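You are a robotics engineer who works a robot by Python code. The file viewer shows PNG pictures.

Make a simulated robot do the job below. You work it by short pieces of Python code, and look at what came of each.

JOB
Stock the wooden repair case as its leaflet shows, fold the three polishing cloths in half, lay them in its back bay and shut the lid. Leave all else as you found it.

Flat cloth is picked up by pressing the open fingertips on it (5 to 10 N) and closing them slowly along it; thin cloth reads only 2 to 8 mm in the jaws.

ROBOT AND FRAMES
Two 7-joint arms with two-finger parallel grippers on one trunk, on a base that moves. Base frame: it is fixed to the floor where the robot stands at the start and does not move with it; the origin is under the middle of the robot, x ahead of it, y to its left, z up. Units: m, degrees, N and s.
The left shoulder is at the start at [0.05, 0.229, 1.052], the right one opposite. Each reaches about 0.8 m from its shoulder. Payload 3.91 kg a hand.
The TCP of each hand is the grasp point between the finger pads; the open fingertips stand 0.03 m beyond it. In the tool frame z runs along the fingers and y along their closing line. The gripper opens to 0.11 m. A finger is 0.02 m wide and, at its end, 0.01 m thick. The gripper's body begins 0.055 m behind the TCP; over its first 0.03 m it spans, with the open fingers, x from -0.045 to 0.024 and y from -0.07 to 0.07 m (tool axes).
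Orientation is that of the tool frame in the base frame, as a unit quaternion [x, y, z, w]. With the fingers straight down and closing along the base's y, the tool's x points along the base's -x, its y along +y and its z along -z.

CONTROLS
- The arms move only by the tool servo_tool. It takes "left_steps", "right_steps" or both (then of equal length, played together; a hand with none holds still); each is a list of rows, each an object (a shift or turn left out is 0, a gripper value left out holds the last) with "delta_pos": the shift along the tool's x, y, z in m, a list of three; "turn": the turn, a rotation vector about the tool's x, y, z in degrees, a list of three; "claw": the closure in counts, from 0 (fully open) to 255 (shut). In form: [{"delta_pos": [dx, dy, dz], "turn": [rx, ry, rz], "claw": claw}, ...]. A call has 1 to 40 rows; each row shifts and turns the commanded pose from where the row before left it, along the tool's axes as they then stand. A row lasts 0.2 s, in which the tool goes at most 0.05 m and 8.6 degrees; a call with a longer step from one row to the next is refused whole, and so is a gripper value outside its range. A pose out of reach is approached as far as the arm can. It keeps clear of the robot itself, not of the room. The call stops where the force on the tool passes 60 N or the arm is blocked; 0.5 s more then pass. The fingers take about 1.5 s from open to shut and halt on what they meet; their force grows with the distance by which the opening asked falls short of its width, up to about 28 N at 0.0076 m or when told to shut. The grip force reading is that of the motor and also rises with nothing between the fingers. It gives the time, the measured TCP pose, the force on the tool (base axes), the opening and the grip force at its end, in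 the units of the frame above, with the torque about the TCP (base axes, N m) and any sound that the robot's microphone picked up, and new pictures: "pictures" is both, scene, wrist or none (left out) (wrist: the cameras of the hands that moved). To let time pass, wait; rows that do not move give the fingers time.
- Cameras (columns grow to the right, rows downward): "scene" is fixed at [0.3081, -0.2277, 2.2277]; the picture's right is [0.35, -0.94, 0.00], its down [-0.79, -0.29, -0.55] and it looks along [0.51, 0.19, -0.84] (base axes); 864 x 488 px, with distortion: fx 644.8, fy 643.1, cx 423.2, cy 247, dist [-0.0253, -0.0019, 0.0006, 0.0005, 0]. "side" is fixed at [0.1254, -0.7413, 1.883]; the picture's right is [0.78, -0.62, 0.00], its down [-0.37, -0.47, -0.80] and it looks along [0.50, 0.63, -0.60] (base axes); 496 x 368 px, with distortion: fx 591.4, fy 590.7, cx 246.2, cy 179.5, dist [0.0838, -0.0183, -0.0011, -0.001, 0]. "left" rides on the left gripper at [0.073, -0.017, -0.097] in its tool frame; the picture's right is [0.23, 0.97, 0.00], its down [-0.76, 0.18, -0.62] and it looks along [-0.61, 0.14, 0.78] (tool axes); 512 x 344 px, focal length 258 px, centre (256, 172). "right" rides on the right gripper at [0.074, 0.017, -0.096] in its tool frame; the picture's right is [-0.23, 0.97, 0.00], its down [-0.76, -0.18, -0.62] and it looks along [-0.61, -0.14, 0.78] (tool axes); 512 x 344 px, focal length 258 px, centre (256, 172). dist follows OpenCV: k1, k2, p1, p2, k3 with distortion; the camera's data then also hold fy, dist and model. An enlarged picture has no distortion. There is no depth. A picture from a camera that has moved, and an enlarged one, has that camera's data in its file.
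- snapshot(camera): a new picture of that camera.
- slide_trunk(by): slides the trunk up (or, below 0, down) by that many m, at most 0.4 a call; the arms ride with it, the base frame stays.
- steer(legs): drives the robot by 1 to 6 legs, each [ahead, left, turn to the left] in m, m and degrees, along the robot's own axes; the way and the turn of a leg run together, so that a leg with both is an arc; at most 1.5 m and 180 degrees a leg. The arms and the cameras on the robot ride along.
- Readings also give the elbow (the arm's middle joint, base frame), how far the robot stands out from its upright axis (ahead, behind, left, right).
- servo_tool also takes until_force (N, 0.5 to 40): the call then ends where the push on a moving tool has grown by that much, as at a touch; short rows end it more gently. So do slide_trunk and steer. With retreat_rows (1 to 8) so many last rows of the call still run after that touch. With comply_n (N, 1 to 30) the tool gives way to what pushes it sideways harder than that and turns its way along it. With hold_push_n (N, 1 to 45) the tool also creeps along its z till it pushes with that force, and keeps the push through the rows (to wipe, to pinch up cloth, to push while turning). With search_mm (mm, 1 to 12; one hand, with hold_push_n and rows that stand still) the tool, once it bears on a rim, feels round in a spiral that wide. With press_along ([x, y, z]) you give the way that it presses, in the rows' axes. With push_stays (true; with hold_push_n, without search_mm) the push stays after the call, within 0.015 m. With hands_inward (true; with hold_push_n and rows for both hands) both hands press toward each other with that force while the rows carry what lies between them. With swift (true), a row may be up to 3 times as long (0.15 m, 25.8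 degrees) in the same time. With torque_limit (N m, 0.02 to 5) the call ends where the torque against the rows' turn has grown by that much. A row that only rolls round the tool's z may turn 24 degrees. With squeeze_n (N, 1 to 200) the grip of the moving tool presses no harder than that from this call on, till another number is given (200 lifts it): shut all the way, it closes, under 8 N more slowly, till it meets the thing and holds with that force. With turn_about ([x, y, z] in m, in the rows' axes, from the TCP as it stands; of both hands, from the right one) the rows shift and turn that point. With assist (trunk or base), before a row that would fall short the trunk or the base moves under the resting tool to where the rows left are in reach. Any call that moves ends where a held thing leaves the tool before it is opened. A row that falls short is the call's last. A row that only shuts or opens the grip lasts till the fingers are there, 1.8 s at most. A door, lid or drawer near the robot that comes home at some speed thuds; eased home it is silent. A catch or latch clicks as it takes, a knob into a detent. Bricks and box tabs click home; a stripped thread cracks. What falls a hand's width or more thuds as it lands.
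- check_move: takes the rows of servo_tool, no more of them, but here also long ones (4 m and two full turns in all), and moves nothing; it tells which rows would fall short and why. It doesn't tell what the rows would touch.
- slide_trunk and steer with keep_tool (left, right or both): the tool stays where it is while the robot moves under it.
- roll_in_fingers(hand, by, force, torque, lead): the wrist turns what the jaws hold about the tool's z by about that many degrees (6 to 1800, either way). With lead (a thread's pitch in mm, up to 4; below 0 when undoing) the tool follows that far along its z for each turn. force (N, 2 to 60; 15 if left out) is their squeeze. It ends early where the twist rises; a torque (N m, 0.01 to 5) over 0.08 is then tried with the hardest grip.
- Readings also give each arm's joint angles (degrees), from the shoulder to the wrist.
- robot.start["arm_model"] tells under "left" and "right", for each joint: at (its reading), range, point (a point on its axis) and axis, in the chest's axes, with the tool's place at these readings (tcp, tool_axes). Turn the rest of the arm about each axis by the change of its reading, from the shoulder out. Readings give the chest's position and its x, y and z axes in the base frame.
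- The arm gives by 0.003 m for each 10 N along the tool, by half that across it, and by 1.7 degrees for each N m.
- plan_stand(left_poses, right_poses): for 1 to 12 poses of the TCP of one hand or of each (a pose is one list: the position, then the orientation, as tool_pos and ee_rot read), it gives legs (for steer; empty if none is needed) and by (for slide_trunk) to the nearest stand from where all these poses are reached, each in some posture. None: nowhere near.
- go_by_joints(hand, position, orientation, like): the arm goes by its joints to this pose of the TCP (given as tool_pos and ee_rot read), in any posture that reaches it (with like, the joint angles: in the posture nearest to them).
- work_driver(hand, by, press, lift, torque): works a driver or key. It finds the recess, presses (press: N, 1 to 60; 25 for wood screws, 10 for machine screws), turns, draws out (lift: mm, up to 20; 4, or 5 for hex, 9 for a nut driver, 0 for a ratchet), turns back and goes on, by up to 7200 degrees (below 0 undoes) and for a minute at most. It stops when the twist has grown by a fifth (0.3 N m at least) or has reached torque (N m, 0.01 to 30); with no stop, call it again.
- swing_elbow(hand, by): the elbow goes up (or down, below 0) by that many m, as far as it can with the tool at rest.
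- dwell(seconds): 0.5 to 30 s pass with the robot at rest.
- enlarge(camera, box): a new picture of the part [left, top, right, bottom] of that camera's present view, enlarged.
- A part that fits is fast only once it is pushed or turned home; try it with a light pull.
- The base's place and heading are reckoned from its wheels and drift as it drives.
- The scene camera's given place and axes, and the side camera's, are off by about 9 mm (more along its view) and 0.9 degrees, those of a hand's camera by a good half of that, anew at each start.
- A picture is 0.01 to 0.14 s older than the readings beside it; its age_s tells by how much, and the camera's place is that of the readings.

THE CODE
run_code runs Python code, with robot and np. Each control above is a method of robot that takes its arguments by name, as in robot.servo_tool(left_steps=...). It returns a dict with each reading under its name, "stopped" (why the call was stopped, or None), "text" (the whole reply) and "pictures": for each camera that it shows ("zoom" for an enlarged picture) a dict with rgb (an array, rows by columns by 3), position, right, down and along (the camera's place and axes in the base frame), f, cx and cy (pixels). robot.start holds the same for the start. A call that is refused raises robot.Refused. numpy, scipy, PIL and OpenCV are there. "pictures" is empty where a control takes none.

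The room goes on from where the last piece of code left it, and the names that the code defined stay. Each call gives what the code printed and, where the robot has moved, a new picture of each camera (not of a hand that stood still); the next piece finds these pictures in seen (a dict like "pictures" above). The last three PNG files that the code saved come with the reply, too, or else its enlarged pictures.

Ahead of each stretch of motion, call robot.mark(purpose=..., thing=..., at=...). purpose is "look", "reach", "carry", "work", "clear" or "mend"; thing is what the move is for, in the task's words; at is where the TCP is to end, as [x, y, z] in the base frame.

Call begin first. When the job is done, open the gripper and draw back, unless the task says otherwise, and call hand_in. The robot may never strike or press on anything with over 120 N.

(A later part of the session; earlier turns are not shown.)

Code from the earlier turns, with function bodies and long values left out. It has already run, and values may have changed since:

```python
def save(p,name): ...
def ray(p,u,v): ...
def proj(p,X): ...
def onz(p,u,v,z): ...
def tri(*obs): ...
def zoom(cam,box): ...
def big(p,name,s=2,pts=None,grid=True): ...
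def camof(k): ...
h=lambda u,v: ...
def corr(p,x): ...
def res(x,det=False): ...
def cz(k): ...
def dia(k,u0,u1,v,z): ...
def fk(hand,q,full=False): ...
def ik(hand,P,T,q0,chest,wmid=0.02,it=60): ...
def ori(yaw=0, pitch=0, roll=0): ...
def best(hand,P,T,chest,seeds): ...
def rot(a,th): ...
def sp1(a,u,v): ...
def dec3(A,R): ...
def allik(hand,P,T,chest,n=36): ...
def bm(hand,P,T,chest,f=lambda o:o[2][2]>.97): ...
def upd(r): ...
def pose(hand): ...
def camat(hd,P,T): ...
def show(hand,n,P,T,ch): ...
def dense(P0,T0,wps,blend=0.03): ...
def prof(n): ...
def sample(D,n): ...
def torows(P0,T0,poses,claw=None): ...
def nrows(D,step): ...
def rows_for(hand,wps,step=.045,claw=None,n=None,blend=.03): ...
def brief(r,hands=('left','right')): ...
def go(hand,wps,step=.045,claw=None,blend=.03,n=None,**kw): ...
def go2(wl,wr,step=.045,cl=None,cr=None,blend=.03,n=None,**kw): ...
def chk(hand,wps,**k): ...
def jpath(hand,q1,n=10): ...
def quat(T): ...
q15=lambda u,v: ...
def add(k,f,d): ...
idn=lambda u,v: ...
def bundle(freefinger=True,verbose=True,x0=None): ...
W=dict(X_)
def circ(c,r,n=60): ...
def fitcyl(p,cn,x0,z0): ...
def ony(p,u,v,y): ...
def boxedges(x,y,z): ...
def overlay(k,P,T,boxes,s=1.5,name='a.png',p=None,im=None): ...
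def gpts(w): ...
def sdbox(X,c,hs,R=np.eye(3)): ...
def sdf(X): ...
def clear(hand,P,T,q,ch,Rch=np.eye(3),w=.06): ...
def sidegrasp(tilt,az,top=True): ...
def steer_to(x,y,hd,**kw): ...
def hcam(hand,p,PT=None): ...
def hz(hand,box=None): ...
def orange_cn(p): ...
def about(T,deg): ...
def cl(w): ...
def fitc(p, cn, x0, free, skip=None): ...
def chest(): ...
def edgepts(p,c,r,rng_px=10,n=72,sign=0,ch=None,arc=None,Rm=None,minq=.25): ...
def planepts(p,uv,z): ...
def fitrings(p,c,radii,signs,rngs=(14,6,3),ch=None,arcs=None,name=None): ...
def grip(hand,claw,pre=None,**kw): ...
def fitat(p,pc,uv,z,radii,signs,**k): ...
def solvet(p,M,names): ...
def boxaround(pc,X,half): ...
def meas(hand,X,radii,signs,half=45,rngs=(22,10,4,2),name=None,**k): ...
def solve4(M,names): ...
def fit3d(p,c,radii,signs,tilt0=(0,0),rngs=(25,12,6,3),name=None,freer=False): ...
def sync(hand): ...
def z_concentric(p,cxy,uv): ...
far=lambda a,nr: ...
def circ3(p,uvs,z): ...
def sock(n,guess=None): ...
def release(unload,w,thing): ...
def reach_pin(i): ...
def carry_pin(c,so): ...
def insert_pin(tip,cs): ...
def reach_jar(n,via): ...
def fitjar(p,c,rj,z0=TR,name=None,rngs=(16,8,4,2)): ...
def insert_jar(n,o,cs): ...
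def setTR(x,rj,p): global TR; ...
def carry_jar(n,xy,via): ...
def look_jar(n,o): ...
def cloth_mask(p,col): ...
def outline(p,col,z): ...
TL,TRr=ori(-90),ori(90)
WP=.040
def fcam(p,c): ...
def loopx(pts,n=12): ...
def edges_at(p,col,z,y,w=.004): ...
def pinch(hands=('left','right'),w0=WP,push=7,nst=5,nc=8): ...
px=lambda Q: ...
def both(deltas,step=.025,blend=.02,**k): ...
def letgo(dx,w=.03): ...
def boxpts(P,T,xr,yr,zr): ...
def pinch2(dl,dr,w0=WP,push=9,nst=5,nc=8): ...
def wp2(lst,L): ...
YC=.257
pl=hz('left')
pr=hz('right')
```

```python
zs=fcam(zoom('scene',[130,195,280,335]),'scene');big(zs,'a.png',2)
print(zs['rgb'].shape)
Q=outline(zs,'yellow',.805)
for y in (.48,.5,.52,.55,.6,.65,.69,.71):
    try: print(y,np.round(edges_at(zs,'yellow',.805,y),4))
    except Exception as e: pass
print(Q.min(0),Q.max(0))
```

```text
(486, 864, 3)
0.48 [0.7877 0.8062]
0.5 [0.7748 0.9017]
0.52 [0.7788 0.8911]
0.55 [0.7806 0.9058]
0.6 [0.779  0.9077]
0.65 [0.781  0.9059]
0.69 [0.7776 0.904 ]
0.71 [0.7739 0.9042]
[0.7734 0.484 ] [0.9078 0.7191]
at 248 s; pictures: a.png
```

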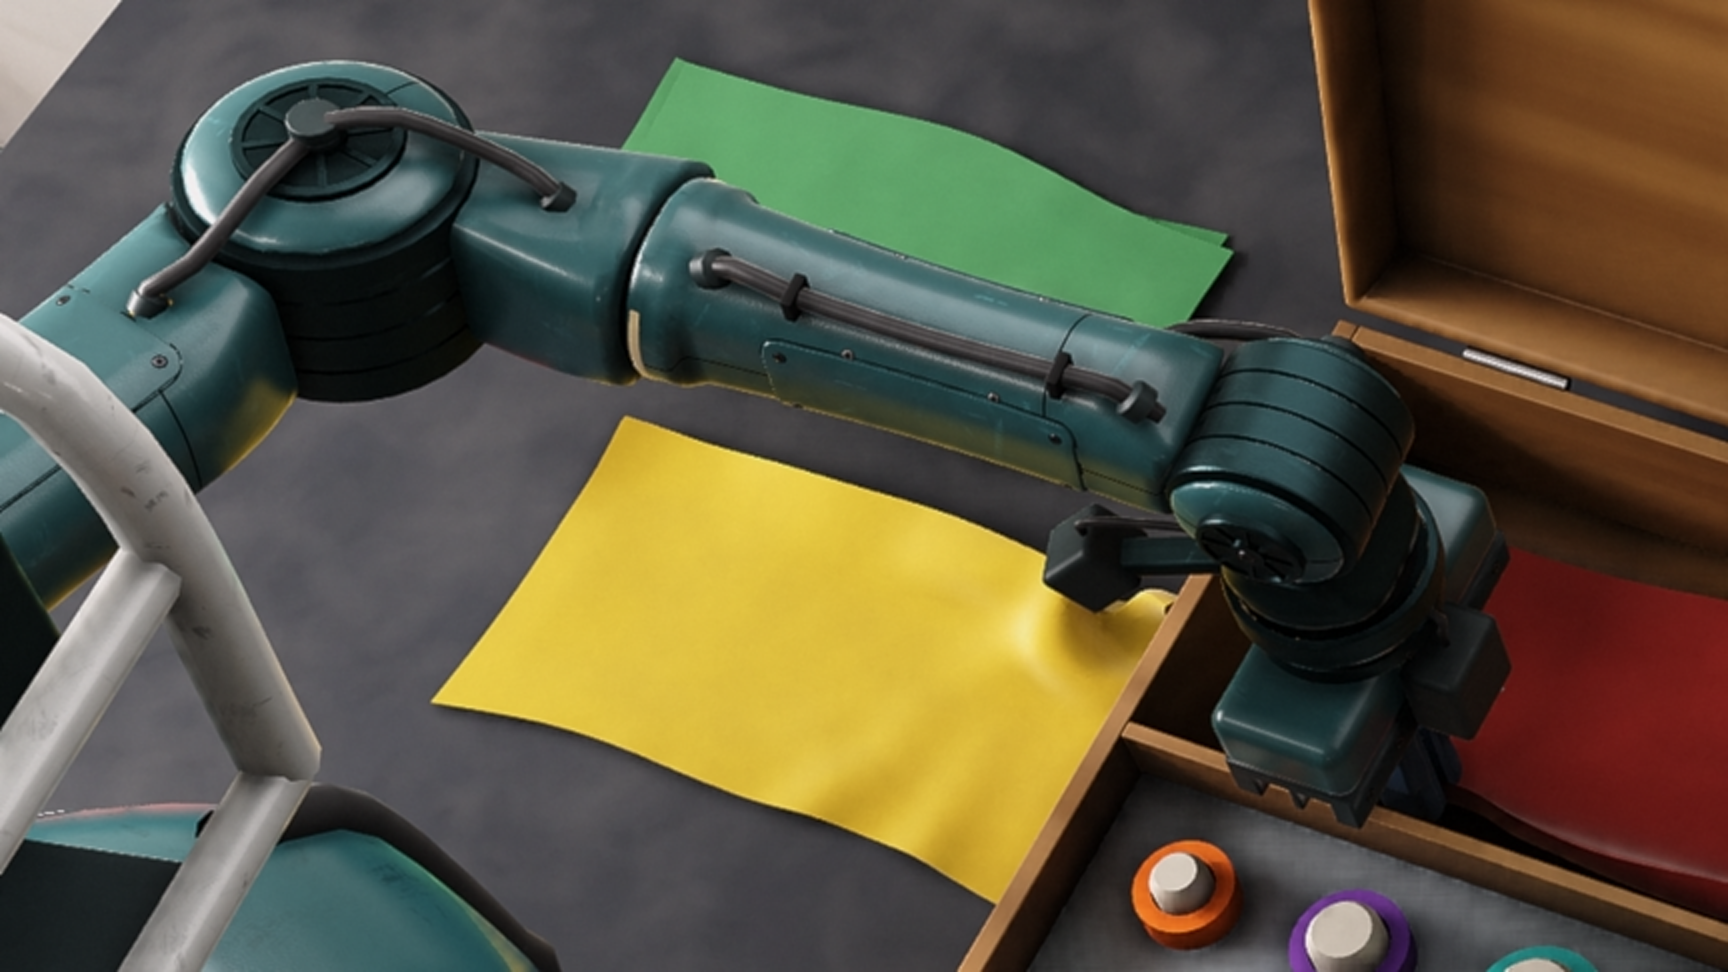

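```python
robot.mark(purpose='clear',thing='red polishing cloth',at=[.858,.157,.93])
r=letgo(-.001,w=.019)
r=go2(*wp2([(.856,YC,.90,0),(.862,YC+.02,.945,0)],.2),step=.03,blend=.02)
pl0=hz('left');pr0=hz('right')
robot.mark(purpose='reach',thing='yellow polishing cloth',at=[.885,.505,.84])
r=go2(*wp2([(.875,.54,.95,0),(.878,.60,.915,0)],.19),step=.04,blend=.03,cl=cl(WP),cr=cl(WP))
pl=hz('left');pr=hz('right')
big(pl,'l.png');big(pr,'r.png')
big(zoom('scene',[230,225,430,355]),'s.png',1)
```

```text
t=249.1 stopped=None
 left [0.8554 0.3562 0.8608] q[0.707, 0.708, 0.001, -0.001] F[0.3, -0.2, 0.5] w=0.0195 g=0.0 j=[ 79.  -4. -97.  79.  80. -82.  -5.]
 right [0.8549 0.1574 0.8603] q[-0.707, 0.708, 0.003, 0.001] F[-0.2, 0.0, 0.1] w=0.0185 g=0.0 j=[ 74.  67. -90. 112.  78. -78. -44.]
  left joints allow a turn about the tool's z of: [160.0, -180.0]
  right joints allow a turn about the tool's z of: [210.0, -130.0]
t=250.2 stopped=None
 left [0.8613 0.3778 0.9461] q[0.707, 0.708, -0.001, 0.002] F[0.1, -0.6, 0.4] w=0.0195 g=0.1 j=[ 87.   0. -90.  86.  87. -89.  -5.]
 right [0.862  0.1773 0.9438] q[-0.707, 0.708, -0.001, -0.001] F[0.1, 0.1, 0.3] w=0.0185 g=0.0 j=[ 84.  65. -86. 115.  86. -89. -40.]
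  left joints allow a turn about the tool's z of: [160.0, -180.0]
  right joints allow a turn about the tool's z of: [210.0, -130.0]
t=252.9 stopped=None
 left [0.8774 0.695  0.9158] q[0.707, 0.707, 0.001, -0.001] F[-0.1, -0.6, 0.3] w=0.0406 g=0.1 j=[ 84.  55. -92. 112.  84. -85. -32.]
 right [0.8765 0.5055 0.9134] q[-0.707, 0.708, -0.001, 0.001] F[0.1, -0.2, 0.4] w=0.0406 g=0.0 j=[ 82.   8. -90.  90.  82. -89.  -8.]
  left joints allow a turn about the tool's z of: [140.0, -200.0]
  right joints allow a turn about the tool's z of: [180.0, -160.0]
at 253 s; pictures: scene, right, left, side, l.png, r.png, s.png
```

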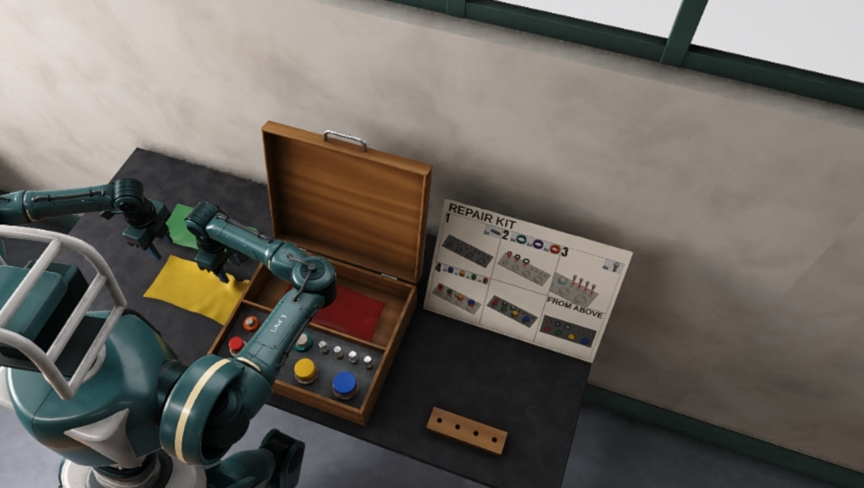

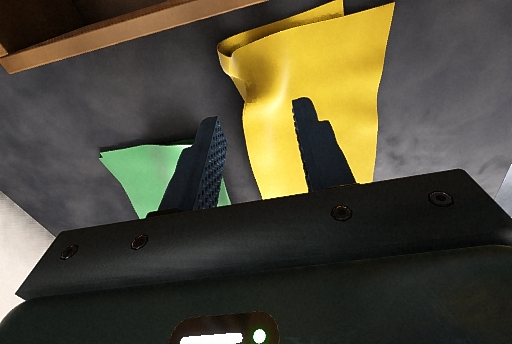

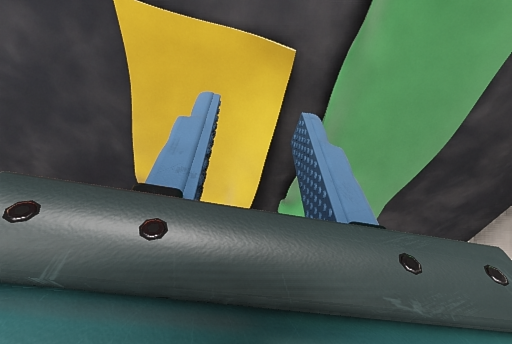

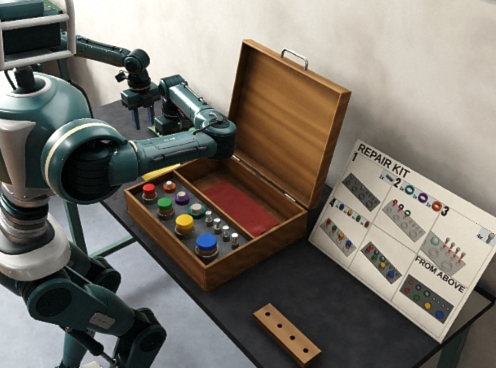

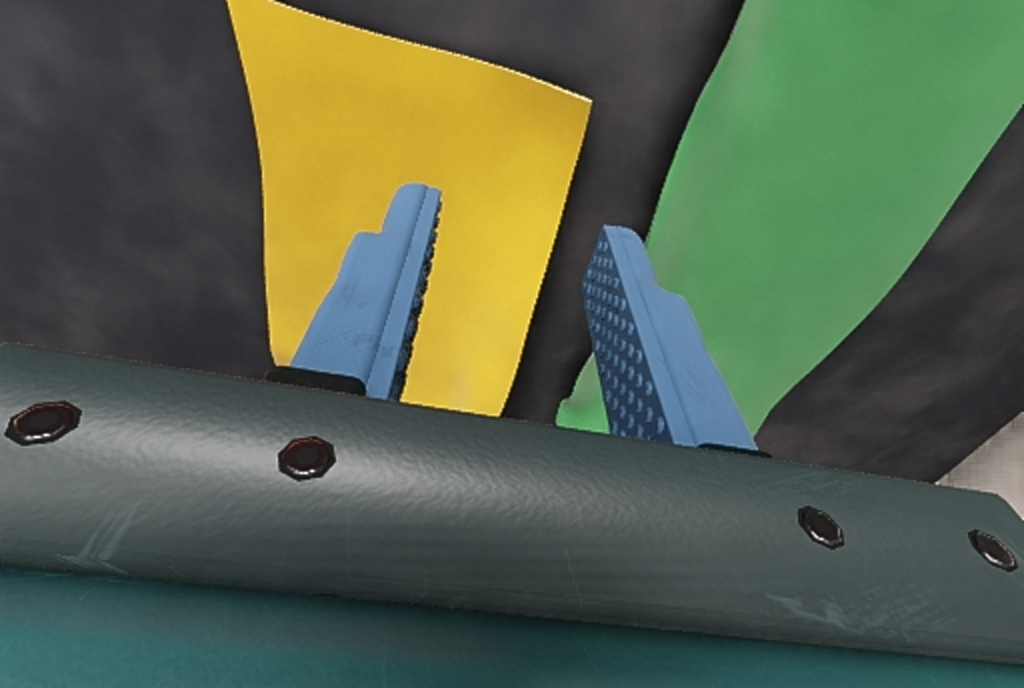

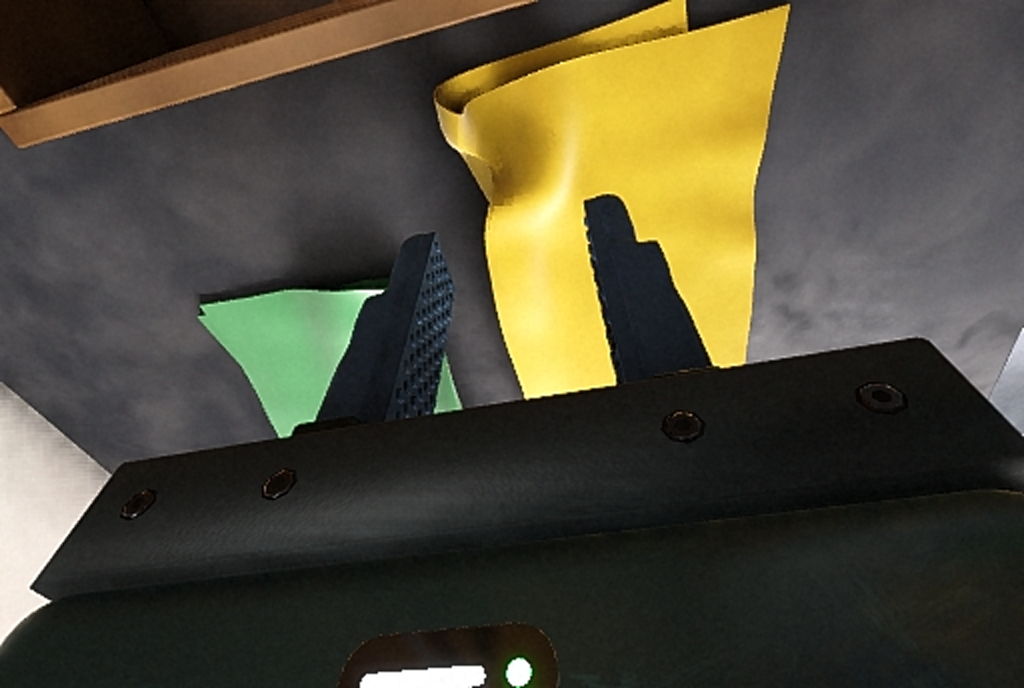

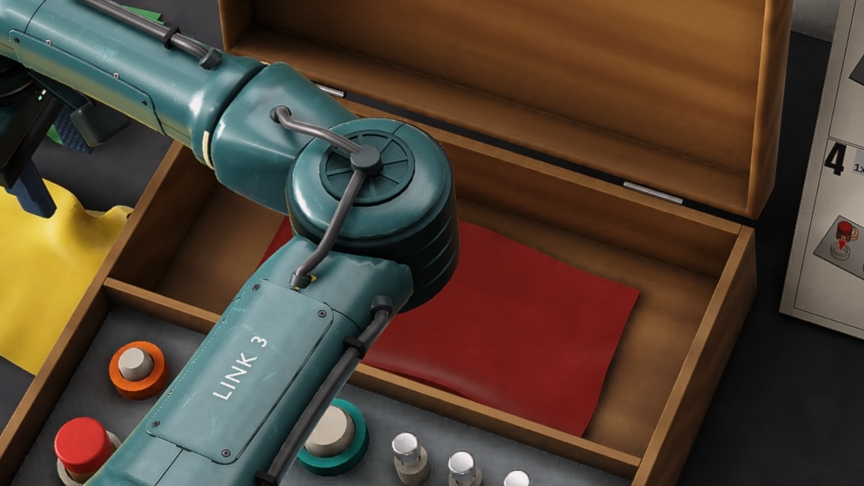

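```python
a=hz('right',[190,0,330,125]);big(a,'a.png',2)
b=fcam(zoom('scene',[205,262,265,305]),'scene');big(b,'b.png',1)
c=fcam(zoom('side',[130,130,210,190]),'side');big(c,'c.png',2)
for nm,uv in(('topcorner',(789,5)),('botcorner',(686,0)),('loopbase',(440,88)),('dimple',(492,205))):
    print(nm,onz(pr,*h(*uv),.803).round(4))
for y in (.5,.52,.54,.56,.58,.6,.63): print(y,np.round(edges_at(pr,'yellow',.807,y),4))
for y in (.62,.65,.68,.7,.715): print(y,np.round(edges_at(pl,'yellow',.807,y),4))
print(onz(pl,*h(592,101),.807))
```

```text
topcorner [0.774  0.4768 0.803 ]
botcorner [0.8083 0.4673 0.803 ]
loopbase [0.8994 0.4747 0.803 ]
dimple [0.8919 0.5243 0.803 ]
0.5 [0.778  0.8976]
0.52 [0.78   0.8921]
0.54 [0.7832 0.8993]
0.56 [0.7811 0.9016]
0.58 [0.7826 0.9019]
0.6 [0.7819 0.9021]
0.63 [0.7833 0.9004]
0.62 [0.7808 0.903 ]
0.65 [0.7822 0.9029]
0.68 [0.7816 0.9023]
0.7 [0.7791 0.9019]
0.715 [0.7763 0.9014]
[0.9009 0.7184 0.807 ]
at 253 s; pictures: a.png, b.png, c.png
```

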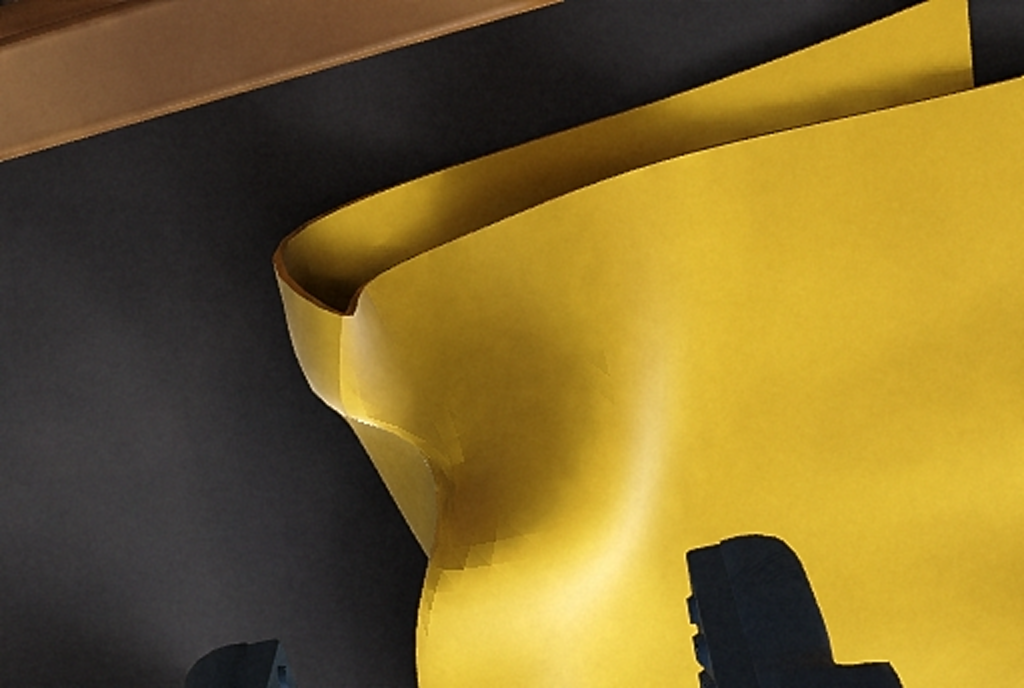

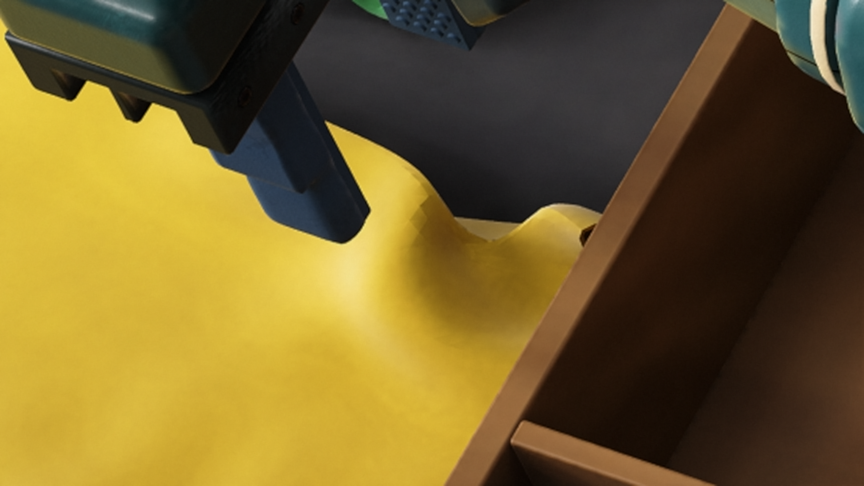

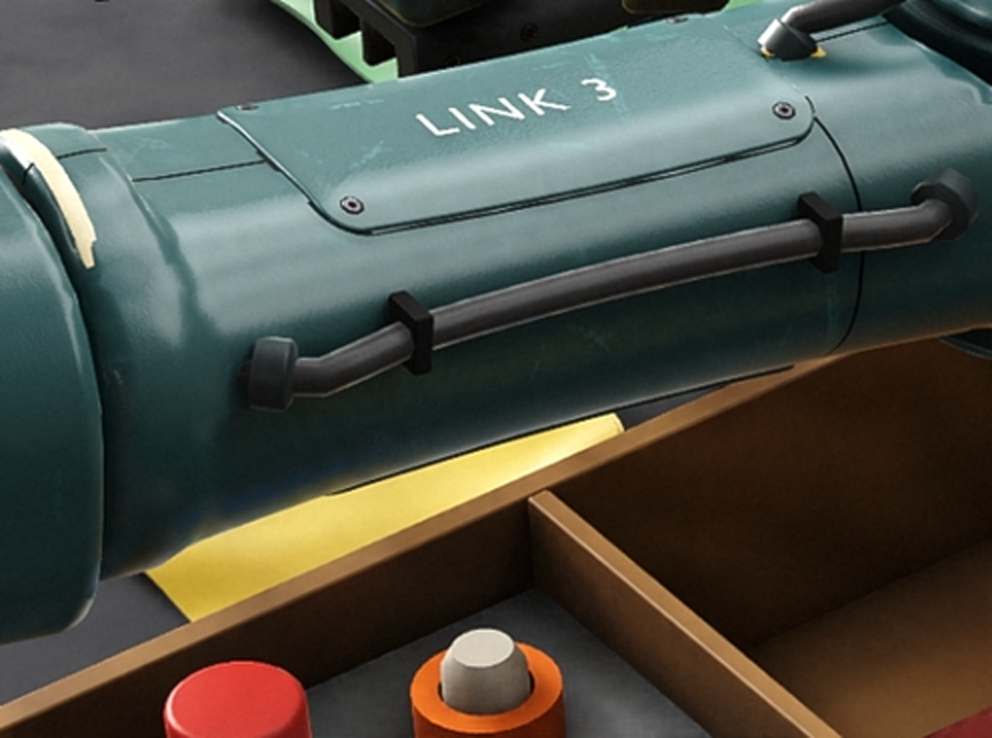

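```python
b2=dict(b);b2['position']=np.array(b['position'])+np.array([-.001,.003,0])
for nm,ua,ub in(('cusp',(350,315),(586,226)),('hump',(345,412),(555,205)),('valley',(440,475),(490,241))):
    print(nm,tri((a,*h(*ua)),(b2,*ub)))
    print('   ',[onz(a,*h(*ua),z).round(3).tolist() for z in(.81,.82,.83)])
```

```text
cusp (array([0.8918, 0.4801, 0.8234]), [0.0012, 0.0012])
    [[0.893, 0.484, 0.81], [0.891, 0.482, 0.82], [0.89, 0.479, 0.83]]
hump (array([0.8977, 0.4939, 0.8149]), [0.0016, 0.0016])
    [[0.898, 0.497, 0.81], [0.896, 0.494, 0.82], [0.894, 0.491, 0.83]]
valley (array([0.8878, 0.5075, 0.8076]), [0.0019, 0.0019])
    [[0.887, 0.508, 0.81], [0.885, 0.505, 0.82], [0.884, 0.501, 0.83]]
at 253 s; pictures: none, as the robot has not moved
```

```python
r=go2([(np.array([.897,.690,.87]),TL),(np.array([.899,.690,.8365]),TL)],[(np.array([.889,.490,.87]),TRr),(np.array([.890,.489,.841]),TRr)],step=.018,blend=.015,cl=cl(.03),cr=cl(.04))
pl=hz('left');pr=hz('right')
big(hz('left',[140,30,380,191]),'l.png');big(hz('right',[140,30,380,191]),'r.png')
```

```text
t=254.6 stopped=None
 left [0.8991 0.6893 0.8368] q[0.707, 0.707, 0.001, -0.001] F[-0.2, -0.2, 0.9] w=0.0304 g=0.1 j=[ 76.  49. -95. 102.  77. -77. -35.]
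 right [0.8907 0.4883 0.8398] q[0.709, -0.705, 0.001, 0.0] F[-0.1, 0.0, 0.3] w=0.0406 g=0.1 j=[ 75.  10. -94.  85.  76. -82. -14.]
  left joints allow a turn about the tool's z of: [130.0, -210.0]
  right joints allow a turn about the tool's z of: [190.0, -160.0]
at 255 s; pictures: scene, right, left, side, l.png, r.png
```

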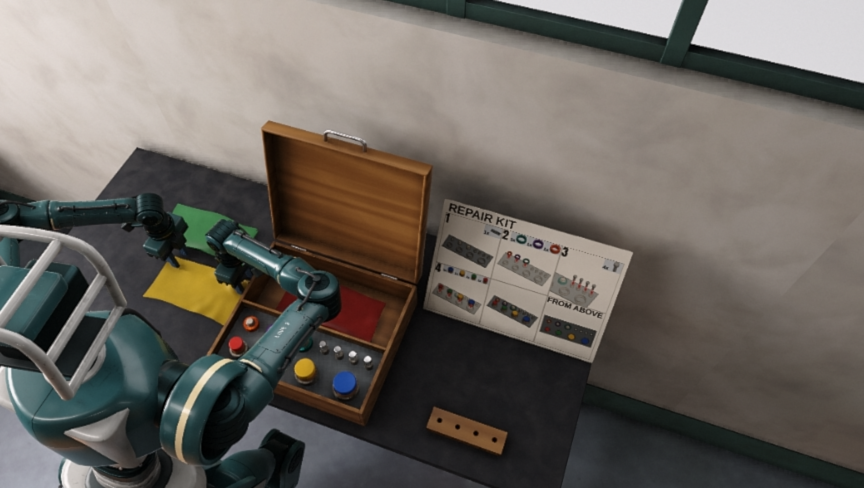

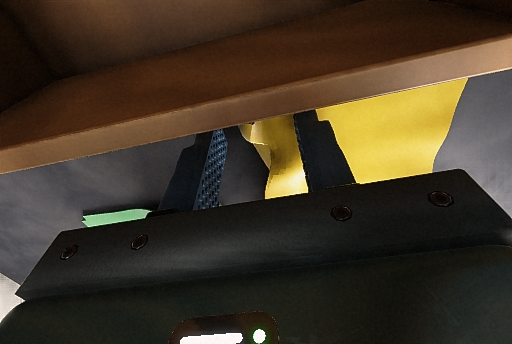

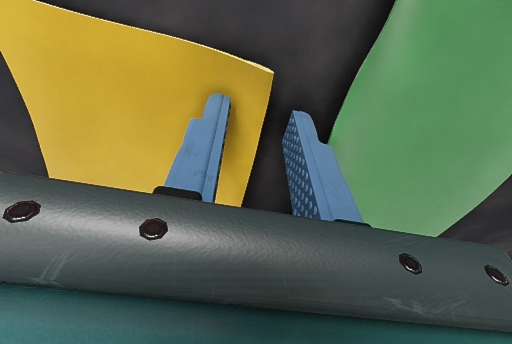

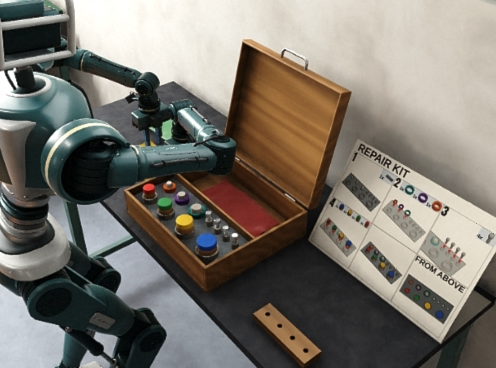

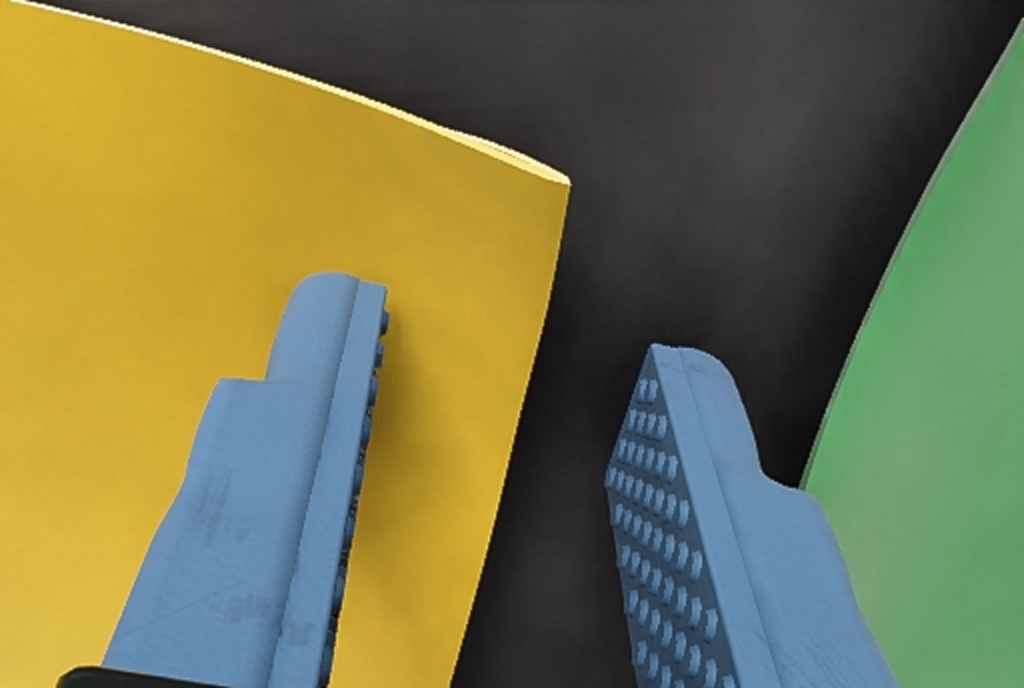

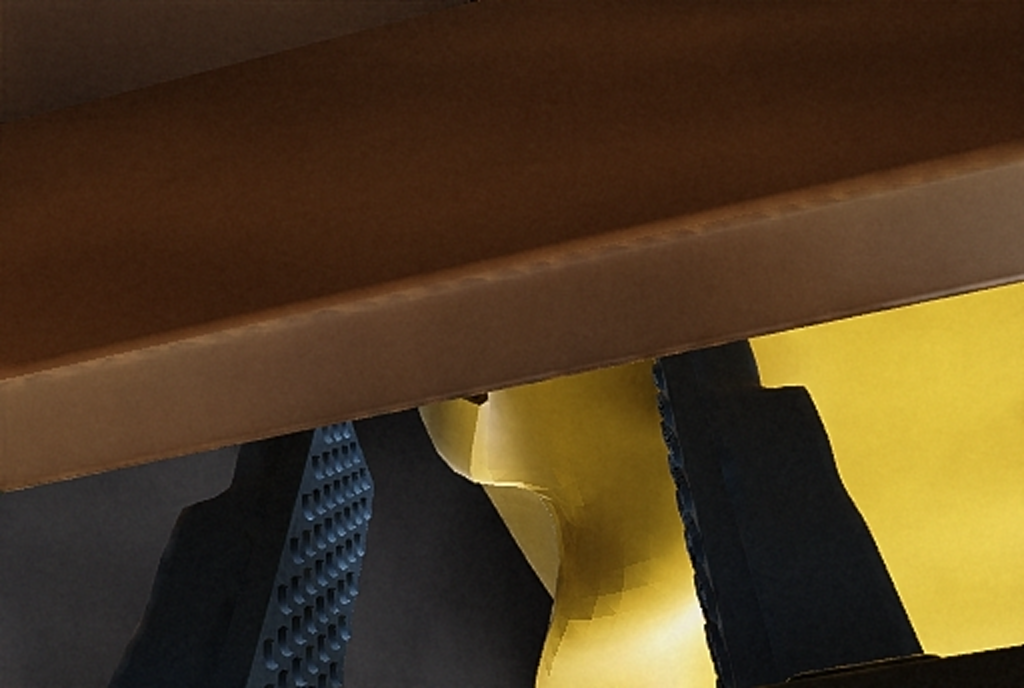

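```python
def foldpinch(spec,n=7):
    # spec: hand -> (dz, dx, w0)
    R={}
    for hd,(dz,dx,w0) in spec.items():
        P,T=pose(hd)
        poses=[(P+[0,0,dz],T)]*2+[(P+[dx*(i+1)/n,0,dz],T) for i in range(n)]
        rows=torows(P,T,poses,None)
        for i in range(n): rows[2+i]['claw']=cl(w0*(1-(i+1)/n))
        R[hd+'_steps']=rows+[{'claw':255}]
    r=upd(robot.servo_tool(**R,squeeze_n=200));brief(r);return r
robot.mark(purpose='reach',thing='yellow polishing cloth',at=[.890,.488,.839])
r=foldpinch({'left':(-.003,-.012,.03),'right':(-.001,0,.04)})
pl=hz('left');pr=hz('right')
big(hz('left',[140,30,380,191]),'l.png');big(pr,'r.png')
```

```text
t=256.8 stopped=None
 left [0.8881 0.6895 0.8345] q[0.707, 0.707, 0.0, 0.001] F[2.0, -0.3, 3.0] w=0.0013 g=0.8 j=[ 75.  51. -96. 105.  76. -76. -34.]
 right [0.891  0.4882 0.8398] q[0.71, -0.705, -0.001, 0.001] F[0.1, 0.7, 1.8] w=0.0026 g=27.9 j=[ 75.  10. -94.  85.  76. -82. -14.]
  left joints allow a turn about the tool's z of: [140.0, -210.0]
  right joints allow a turn about the tool's z of: [210.0, -160.0]
at 257 s; pictures: scene, right, left, side, l.png, r.png
```

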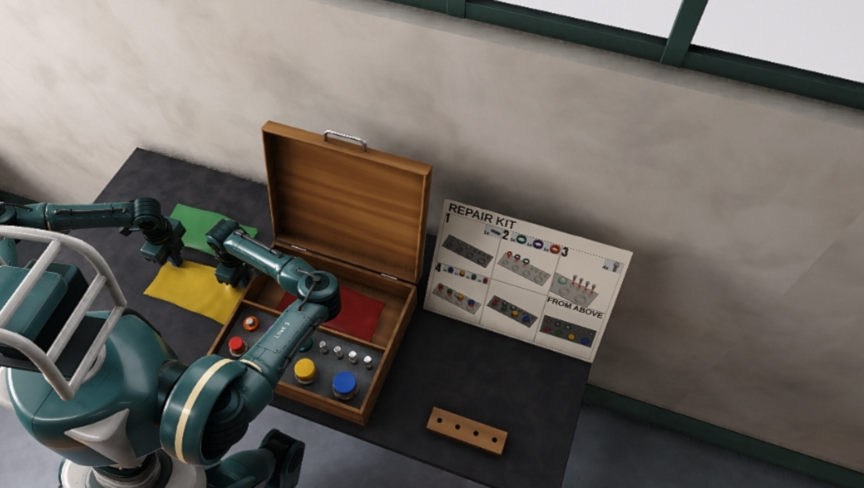

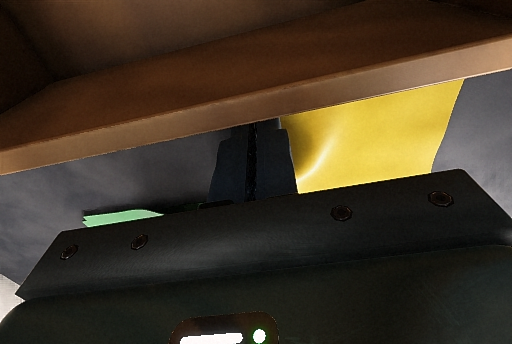

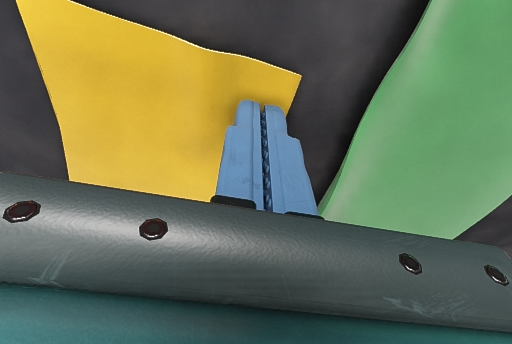

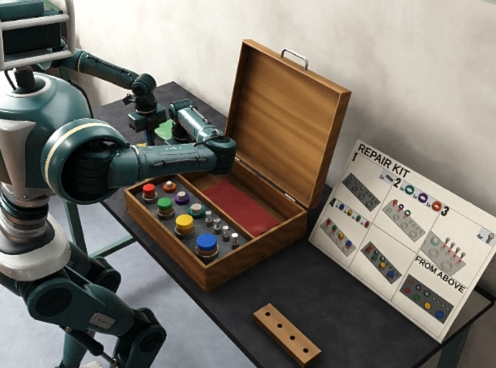

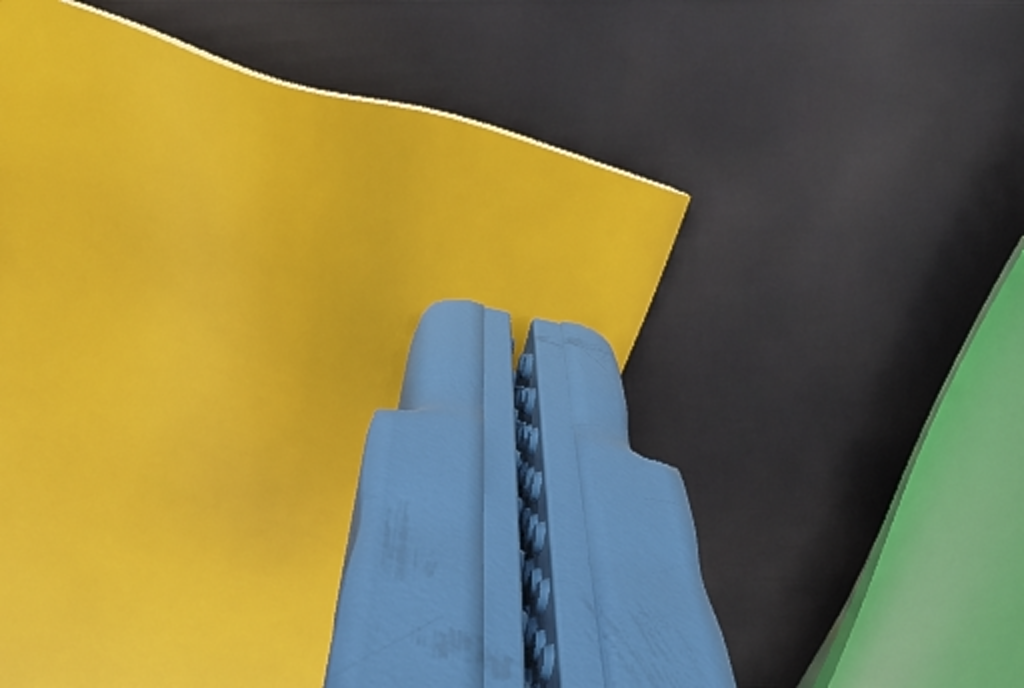

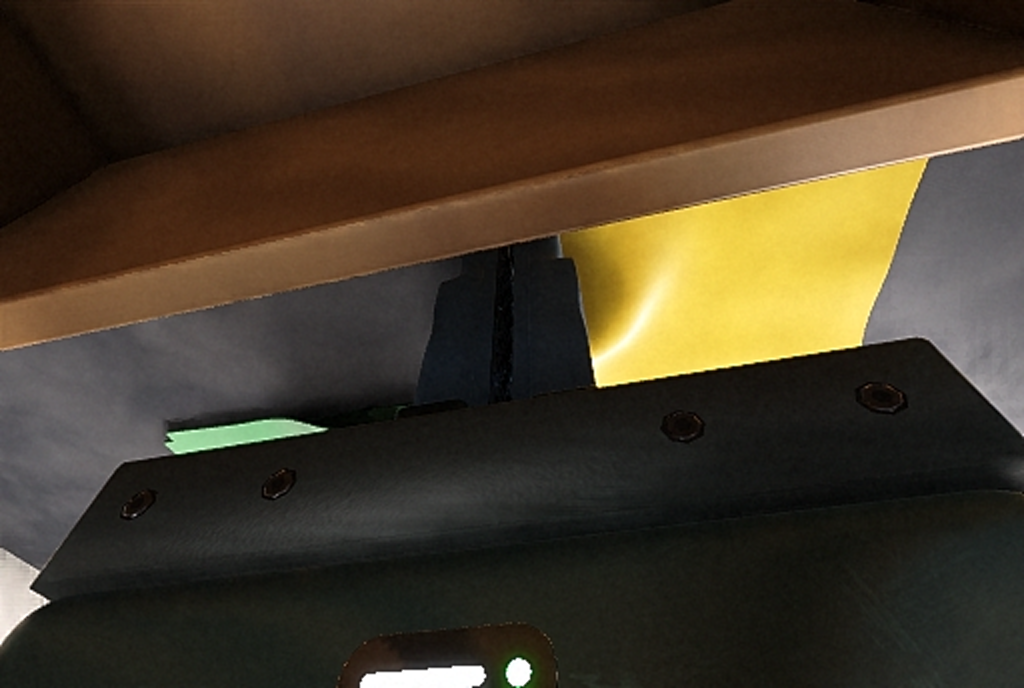

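```python
z=hz('left',[140,30,380,191])
c=onz(z,*h(688,197),.804);print('corner',c)
for y in (.64,.66,.68,.70,.71):
    try: print(y,np.round(edges_at(pl,'yellow',.804,y),4))
    except Exception as e: print(y,'-')
xf=c[0];yy=c[1]-.027
robot.mark(purpose='mend',thing='yellow polishing cloth',at=[float(xf-.028),float(yy),.835])
P,T=pose('left')
rows=torows(P,T,[(P+[0,0,.006],TL),(np.array([xf-.02,yy,.843]),TL),(np.array([xf-.028,yy,.842]),TL),(np.array([xf-.028,yy,.839]),TL)])
for rw,w in zip(rows[1:],(WP,)*3): rw['claw']=cl(w)
r=upd(robot.servo_tool(left_steps=rows));brief(r,('left',))
big(hz('left',[140,30,380,191]),'l.png')
```

```text
corner [0.902  0.7183 0.804 ]
0.64 [0.7837 0.8716]
0.66 [0.7851 0.8716]
0.68 [0.7848 0.8719]
0.7 [0.7834 0.9015]
0.71 [0.7827 0.902 ]
t=258.0 stopped=None
 left [0.8734 0.6912 0.8378] q[0.707, 0.707, 0.0, 0.001] F[0.1, -0.2, 0.7] w=0.0403 g=0.0 j=[ 77.  53. -97. 109.  76. -76. -32.]
  left joints allow a turn about the tool's z of: [140.0, -210.0]
at 258 s; pictures: scene, left, side, l.png
```

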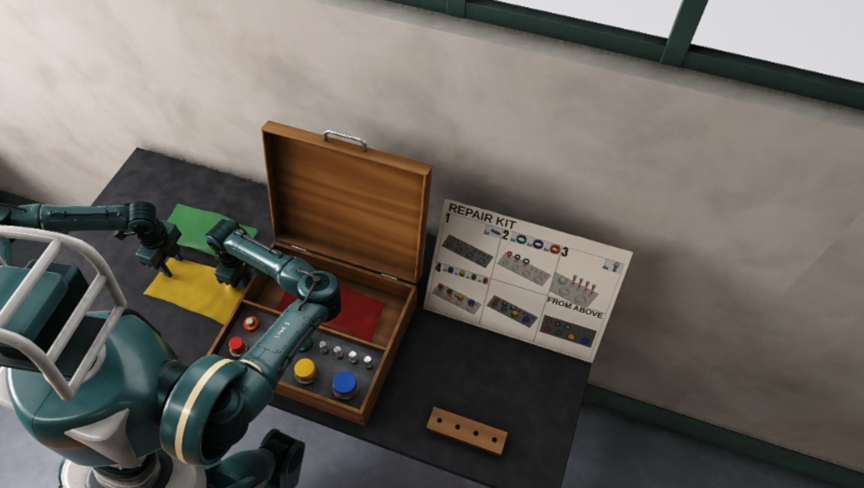

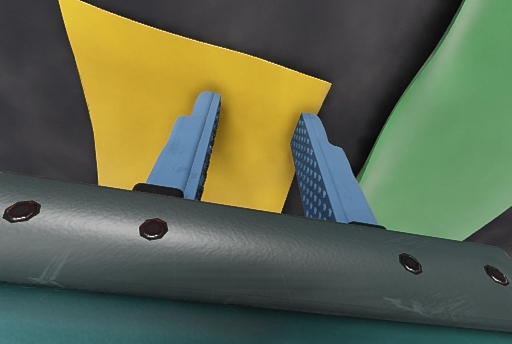

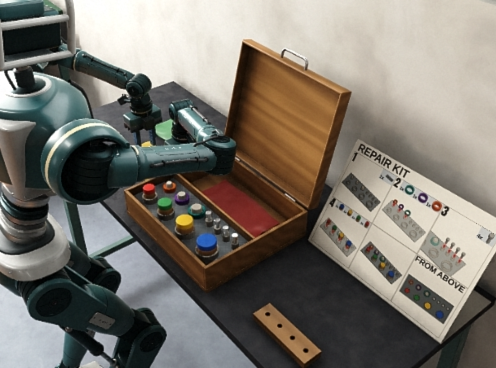

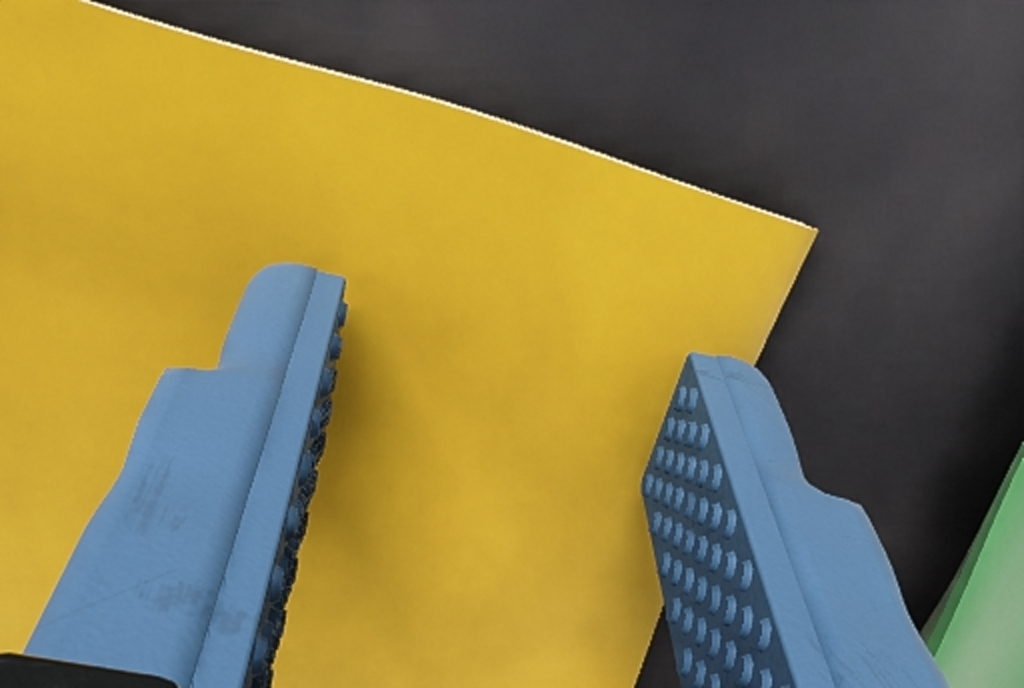

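```python
def pinch3(spec,w0=WP,push=9,nst=4,nc=8):
    R={}
    for hd,dx in spec.items():
        P,T=pose(hd);v=T.T@np.array([dx/nc,0,0])
        R[hd+'_steps']=[{'delta_pos':[0,0,0]} for _ in range(nst)]+[{'delta_pos':[float(x) for x in v],'claw':cl(w0*(1-(i+1)/nc))} for i in range(nc)]+[{'claw':255}]
    r=upd(robot.servo_tool(**R,hold_push_n=push,squeeze_n=200));brief(r);return r
r=pinch3({'left':-.015})
pl=hz('left');big(pl,'l.png')
big(hz('left',[140,30,380,191]),'l2.png')
```

```text
t=260.8 stopped=None
 left [0.8604 0.6901 0.8342] q[0.707, 0.707, 0.002, 0.005] F[4.5, -1.5, 10.3] w=0.0053 g=3.8 j=[ 76.  54. -98. 112.  74. -75. -30.]
 right [0.8907 0.488  0.8399] q[0.71, -0.705, -0.001, 0.001] F[0.0, 1.1, 2.1] w=0.0026 g=28.1 j=[ 75.  10. -94.  85.  76. -82. -14.]
  left joints allow a turn about the tool's z of: [140.0, -200.0]
at 261 s; pictures: scene, left, side, l.png, l2.png
```

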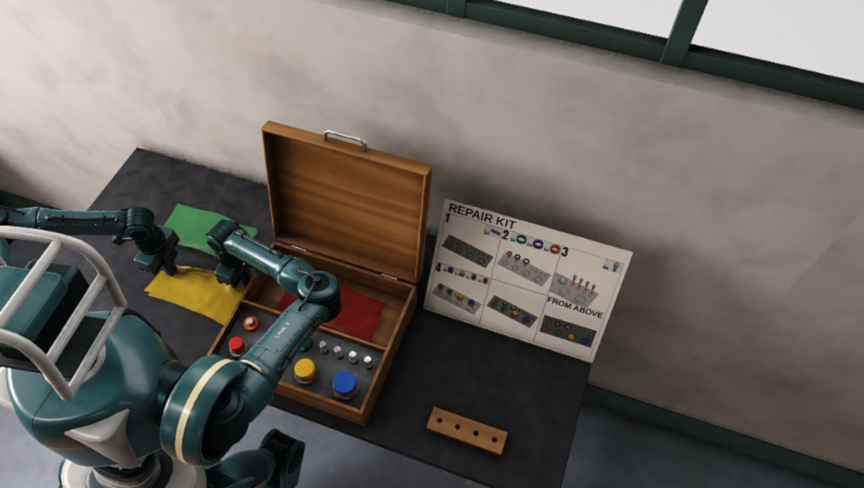

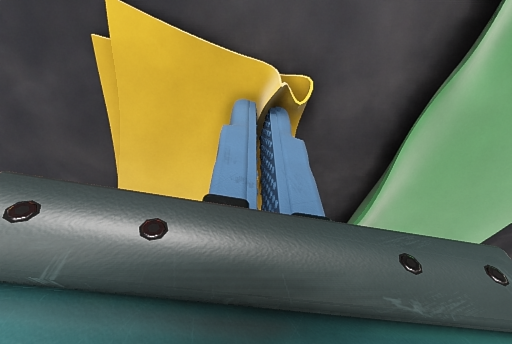

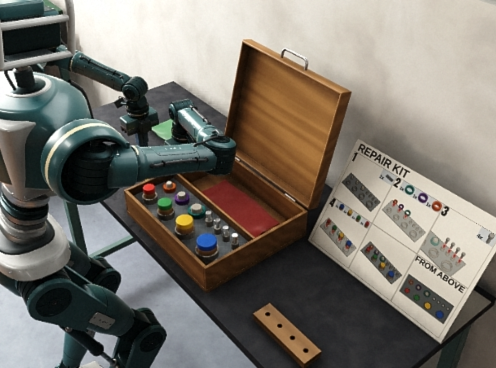

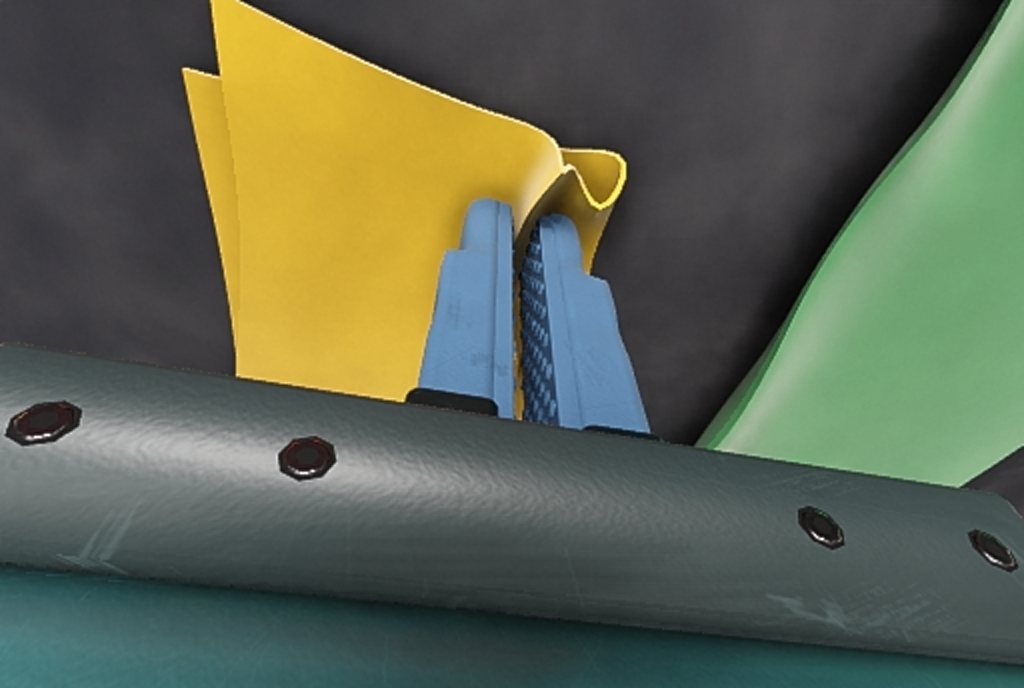

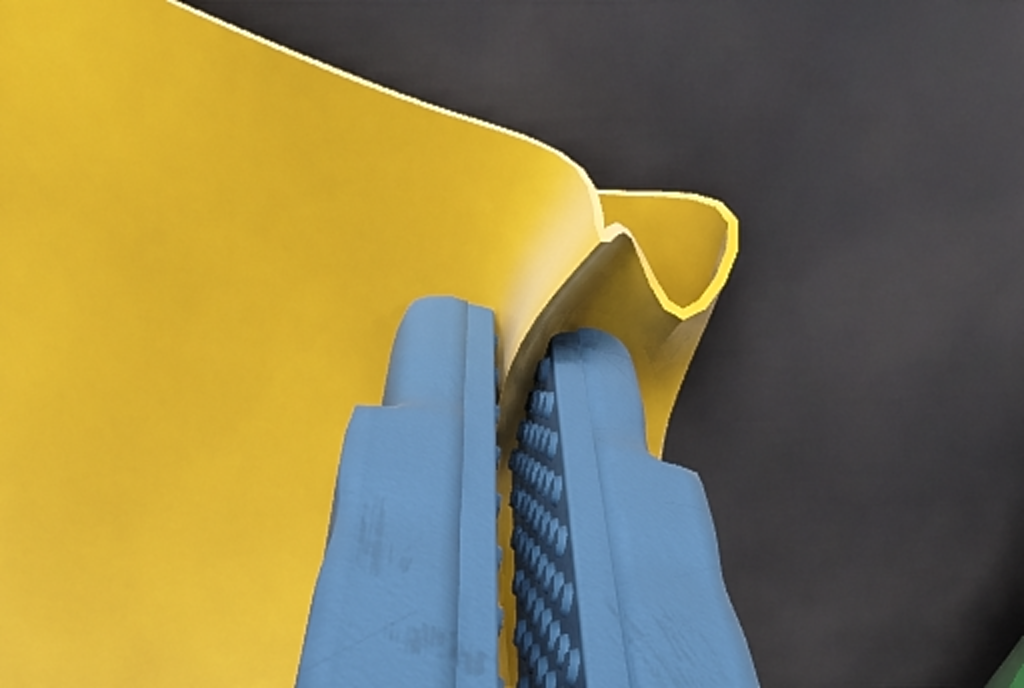

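```python
b=fcam(zoom('scene',[135,240,225,310]),'scene');big(b,'b.png',2)
z=hz('left',[140,30,380,191])
print('bottom corner',onz(pl,*h(183,68),.803).round(4),'top hem',onz(pl,*h(212,0),.805).round(4),onz(pl,*h(232,250),.805).round(4))
for nm,uv in(('ridge',(605,240)),('valley',(622,230)),('R0',(680,315)),('foot',(735,220))):
    print(nm,[onz(z,*h(*uv),q).round(3).tolist() for q in(.804,.814,.824)])
```

```text
bottom corner [0.7824 0.716  0.803 ] top hem [0.7908 0.7304 0.805 ] [0.7887 0.6743 0.805 ]
ridge [[0.867, 0.712, 0.804], [0.865, 0.716, 0.814], [0.863, 0.719, 0.824]]
valley [[0.869, 0.714, 0.804], [0.867, 0.717, 0.814], [0.865, 0.721, 0.824]]
R0 [[0.879, 0.706, 0.804], [0.876, 0.71, 0.814], [0.873, 0.714, 0.824]]
foot [[0.881, 0.718, 0.804], [0.878, 0.721, 0.814], [0.875, 0.724, 0.824]]
at 261 s; pictures: b.png
```

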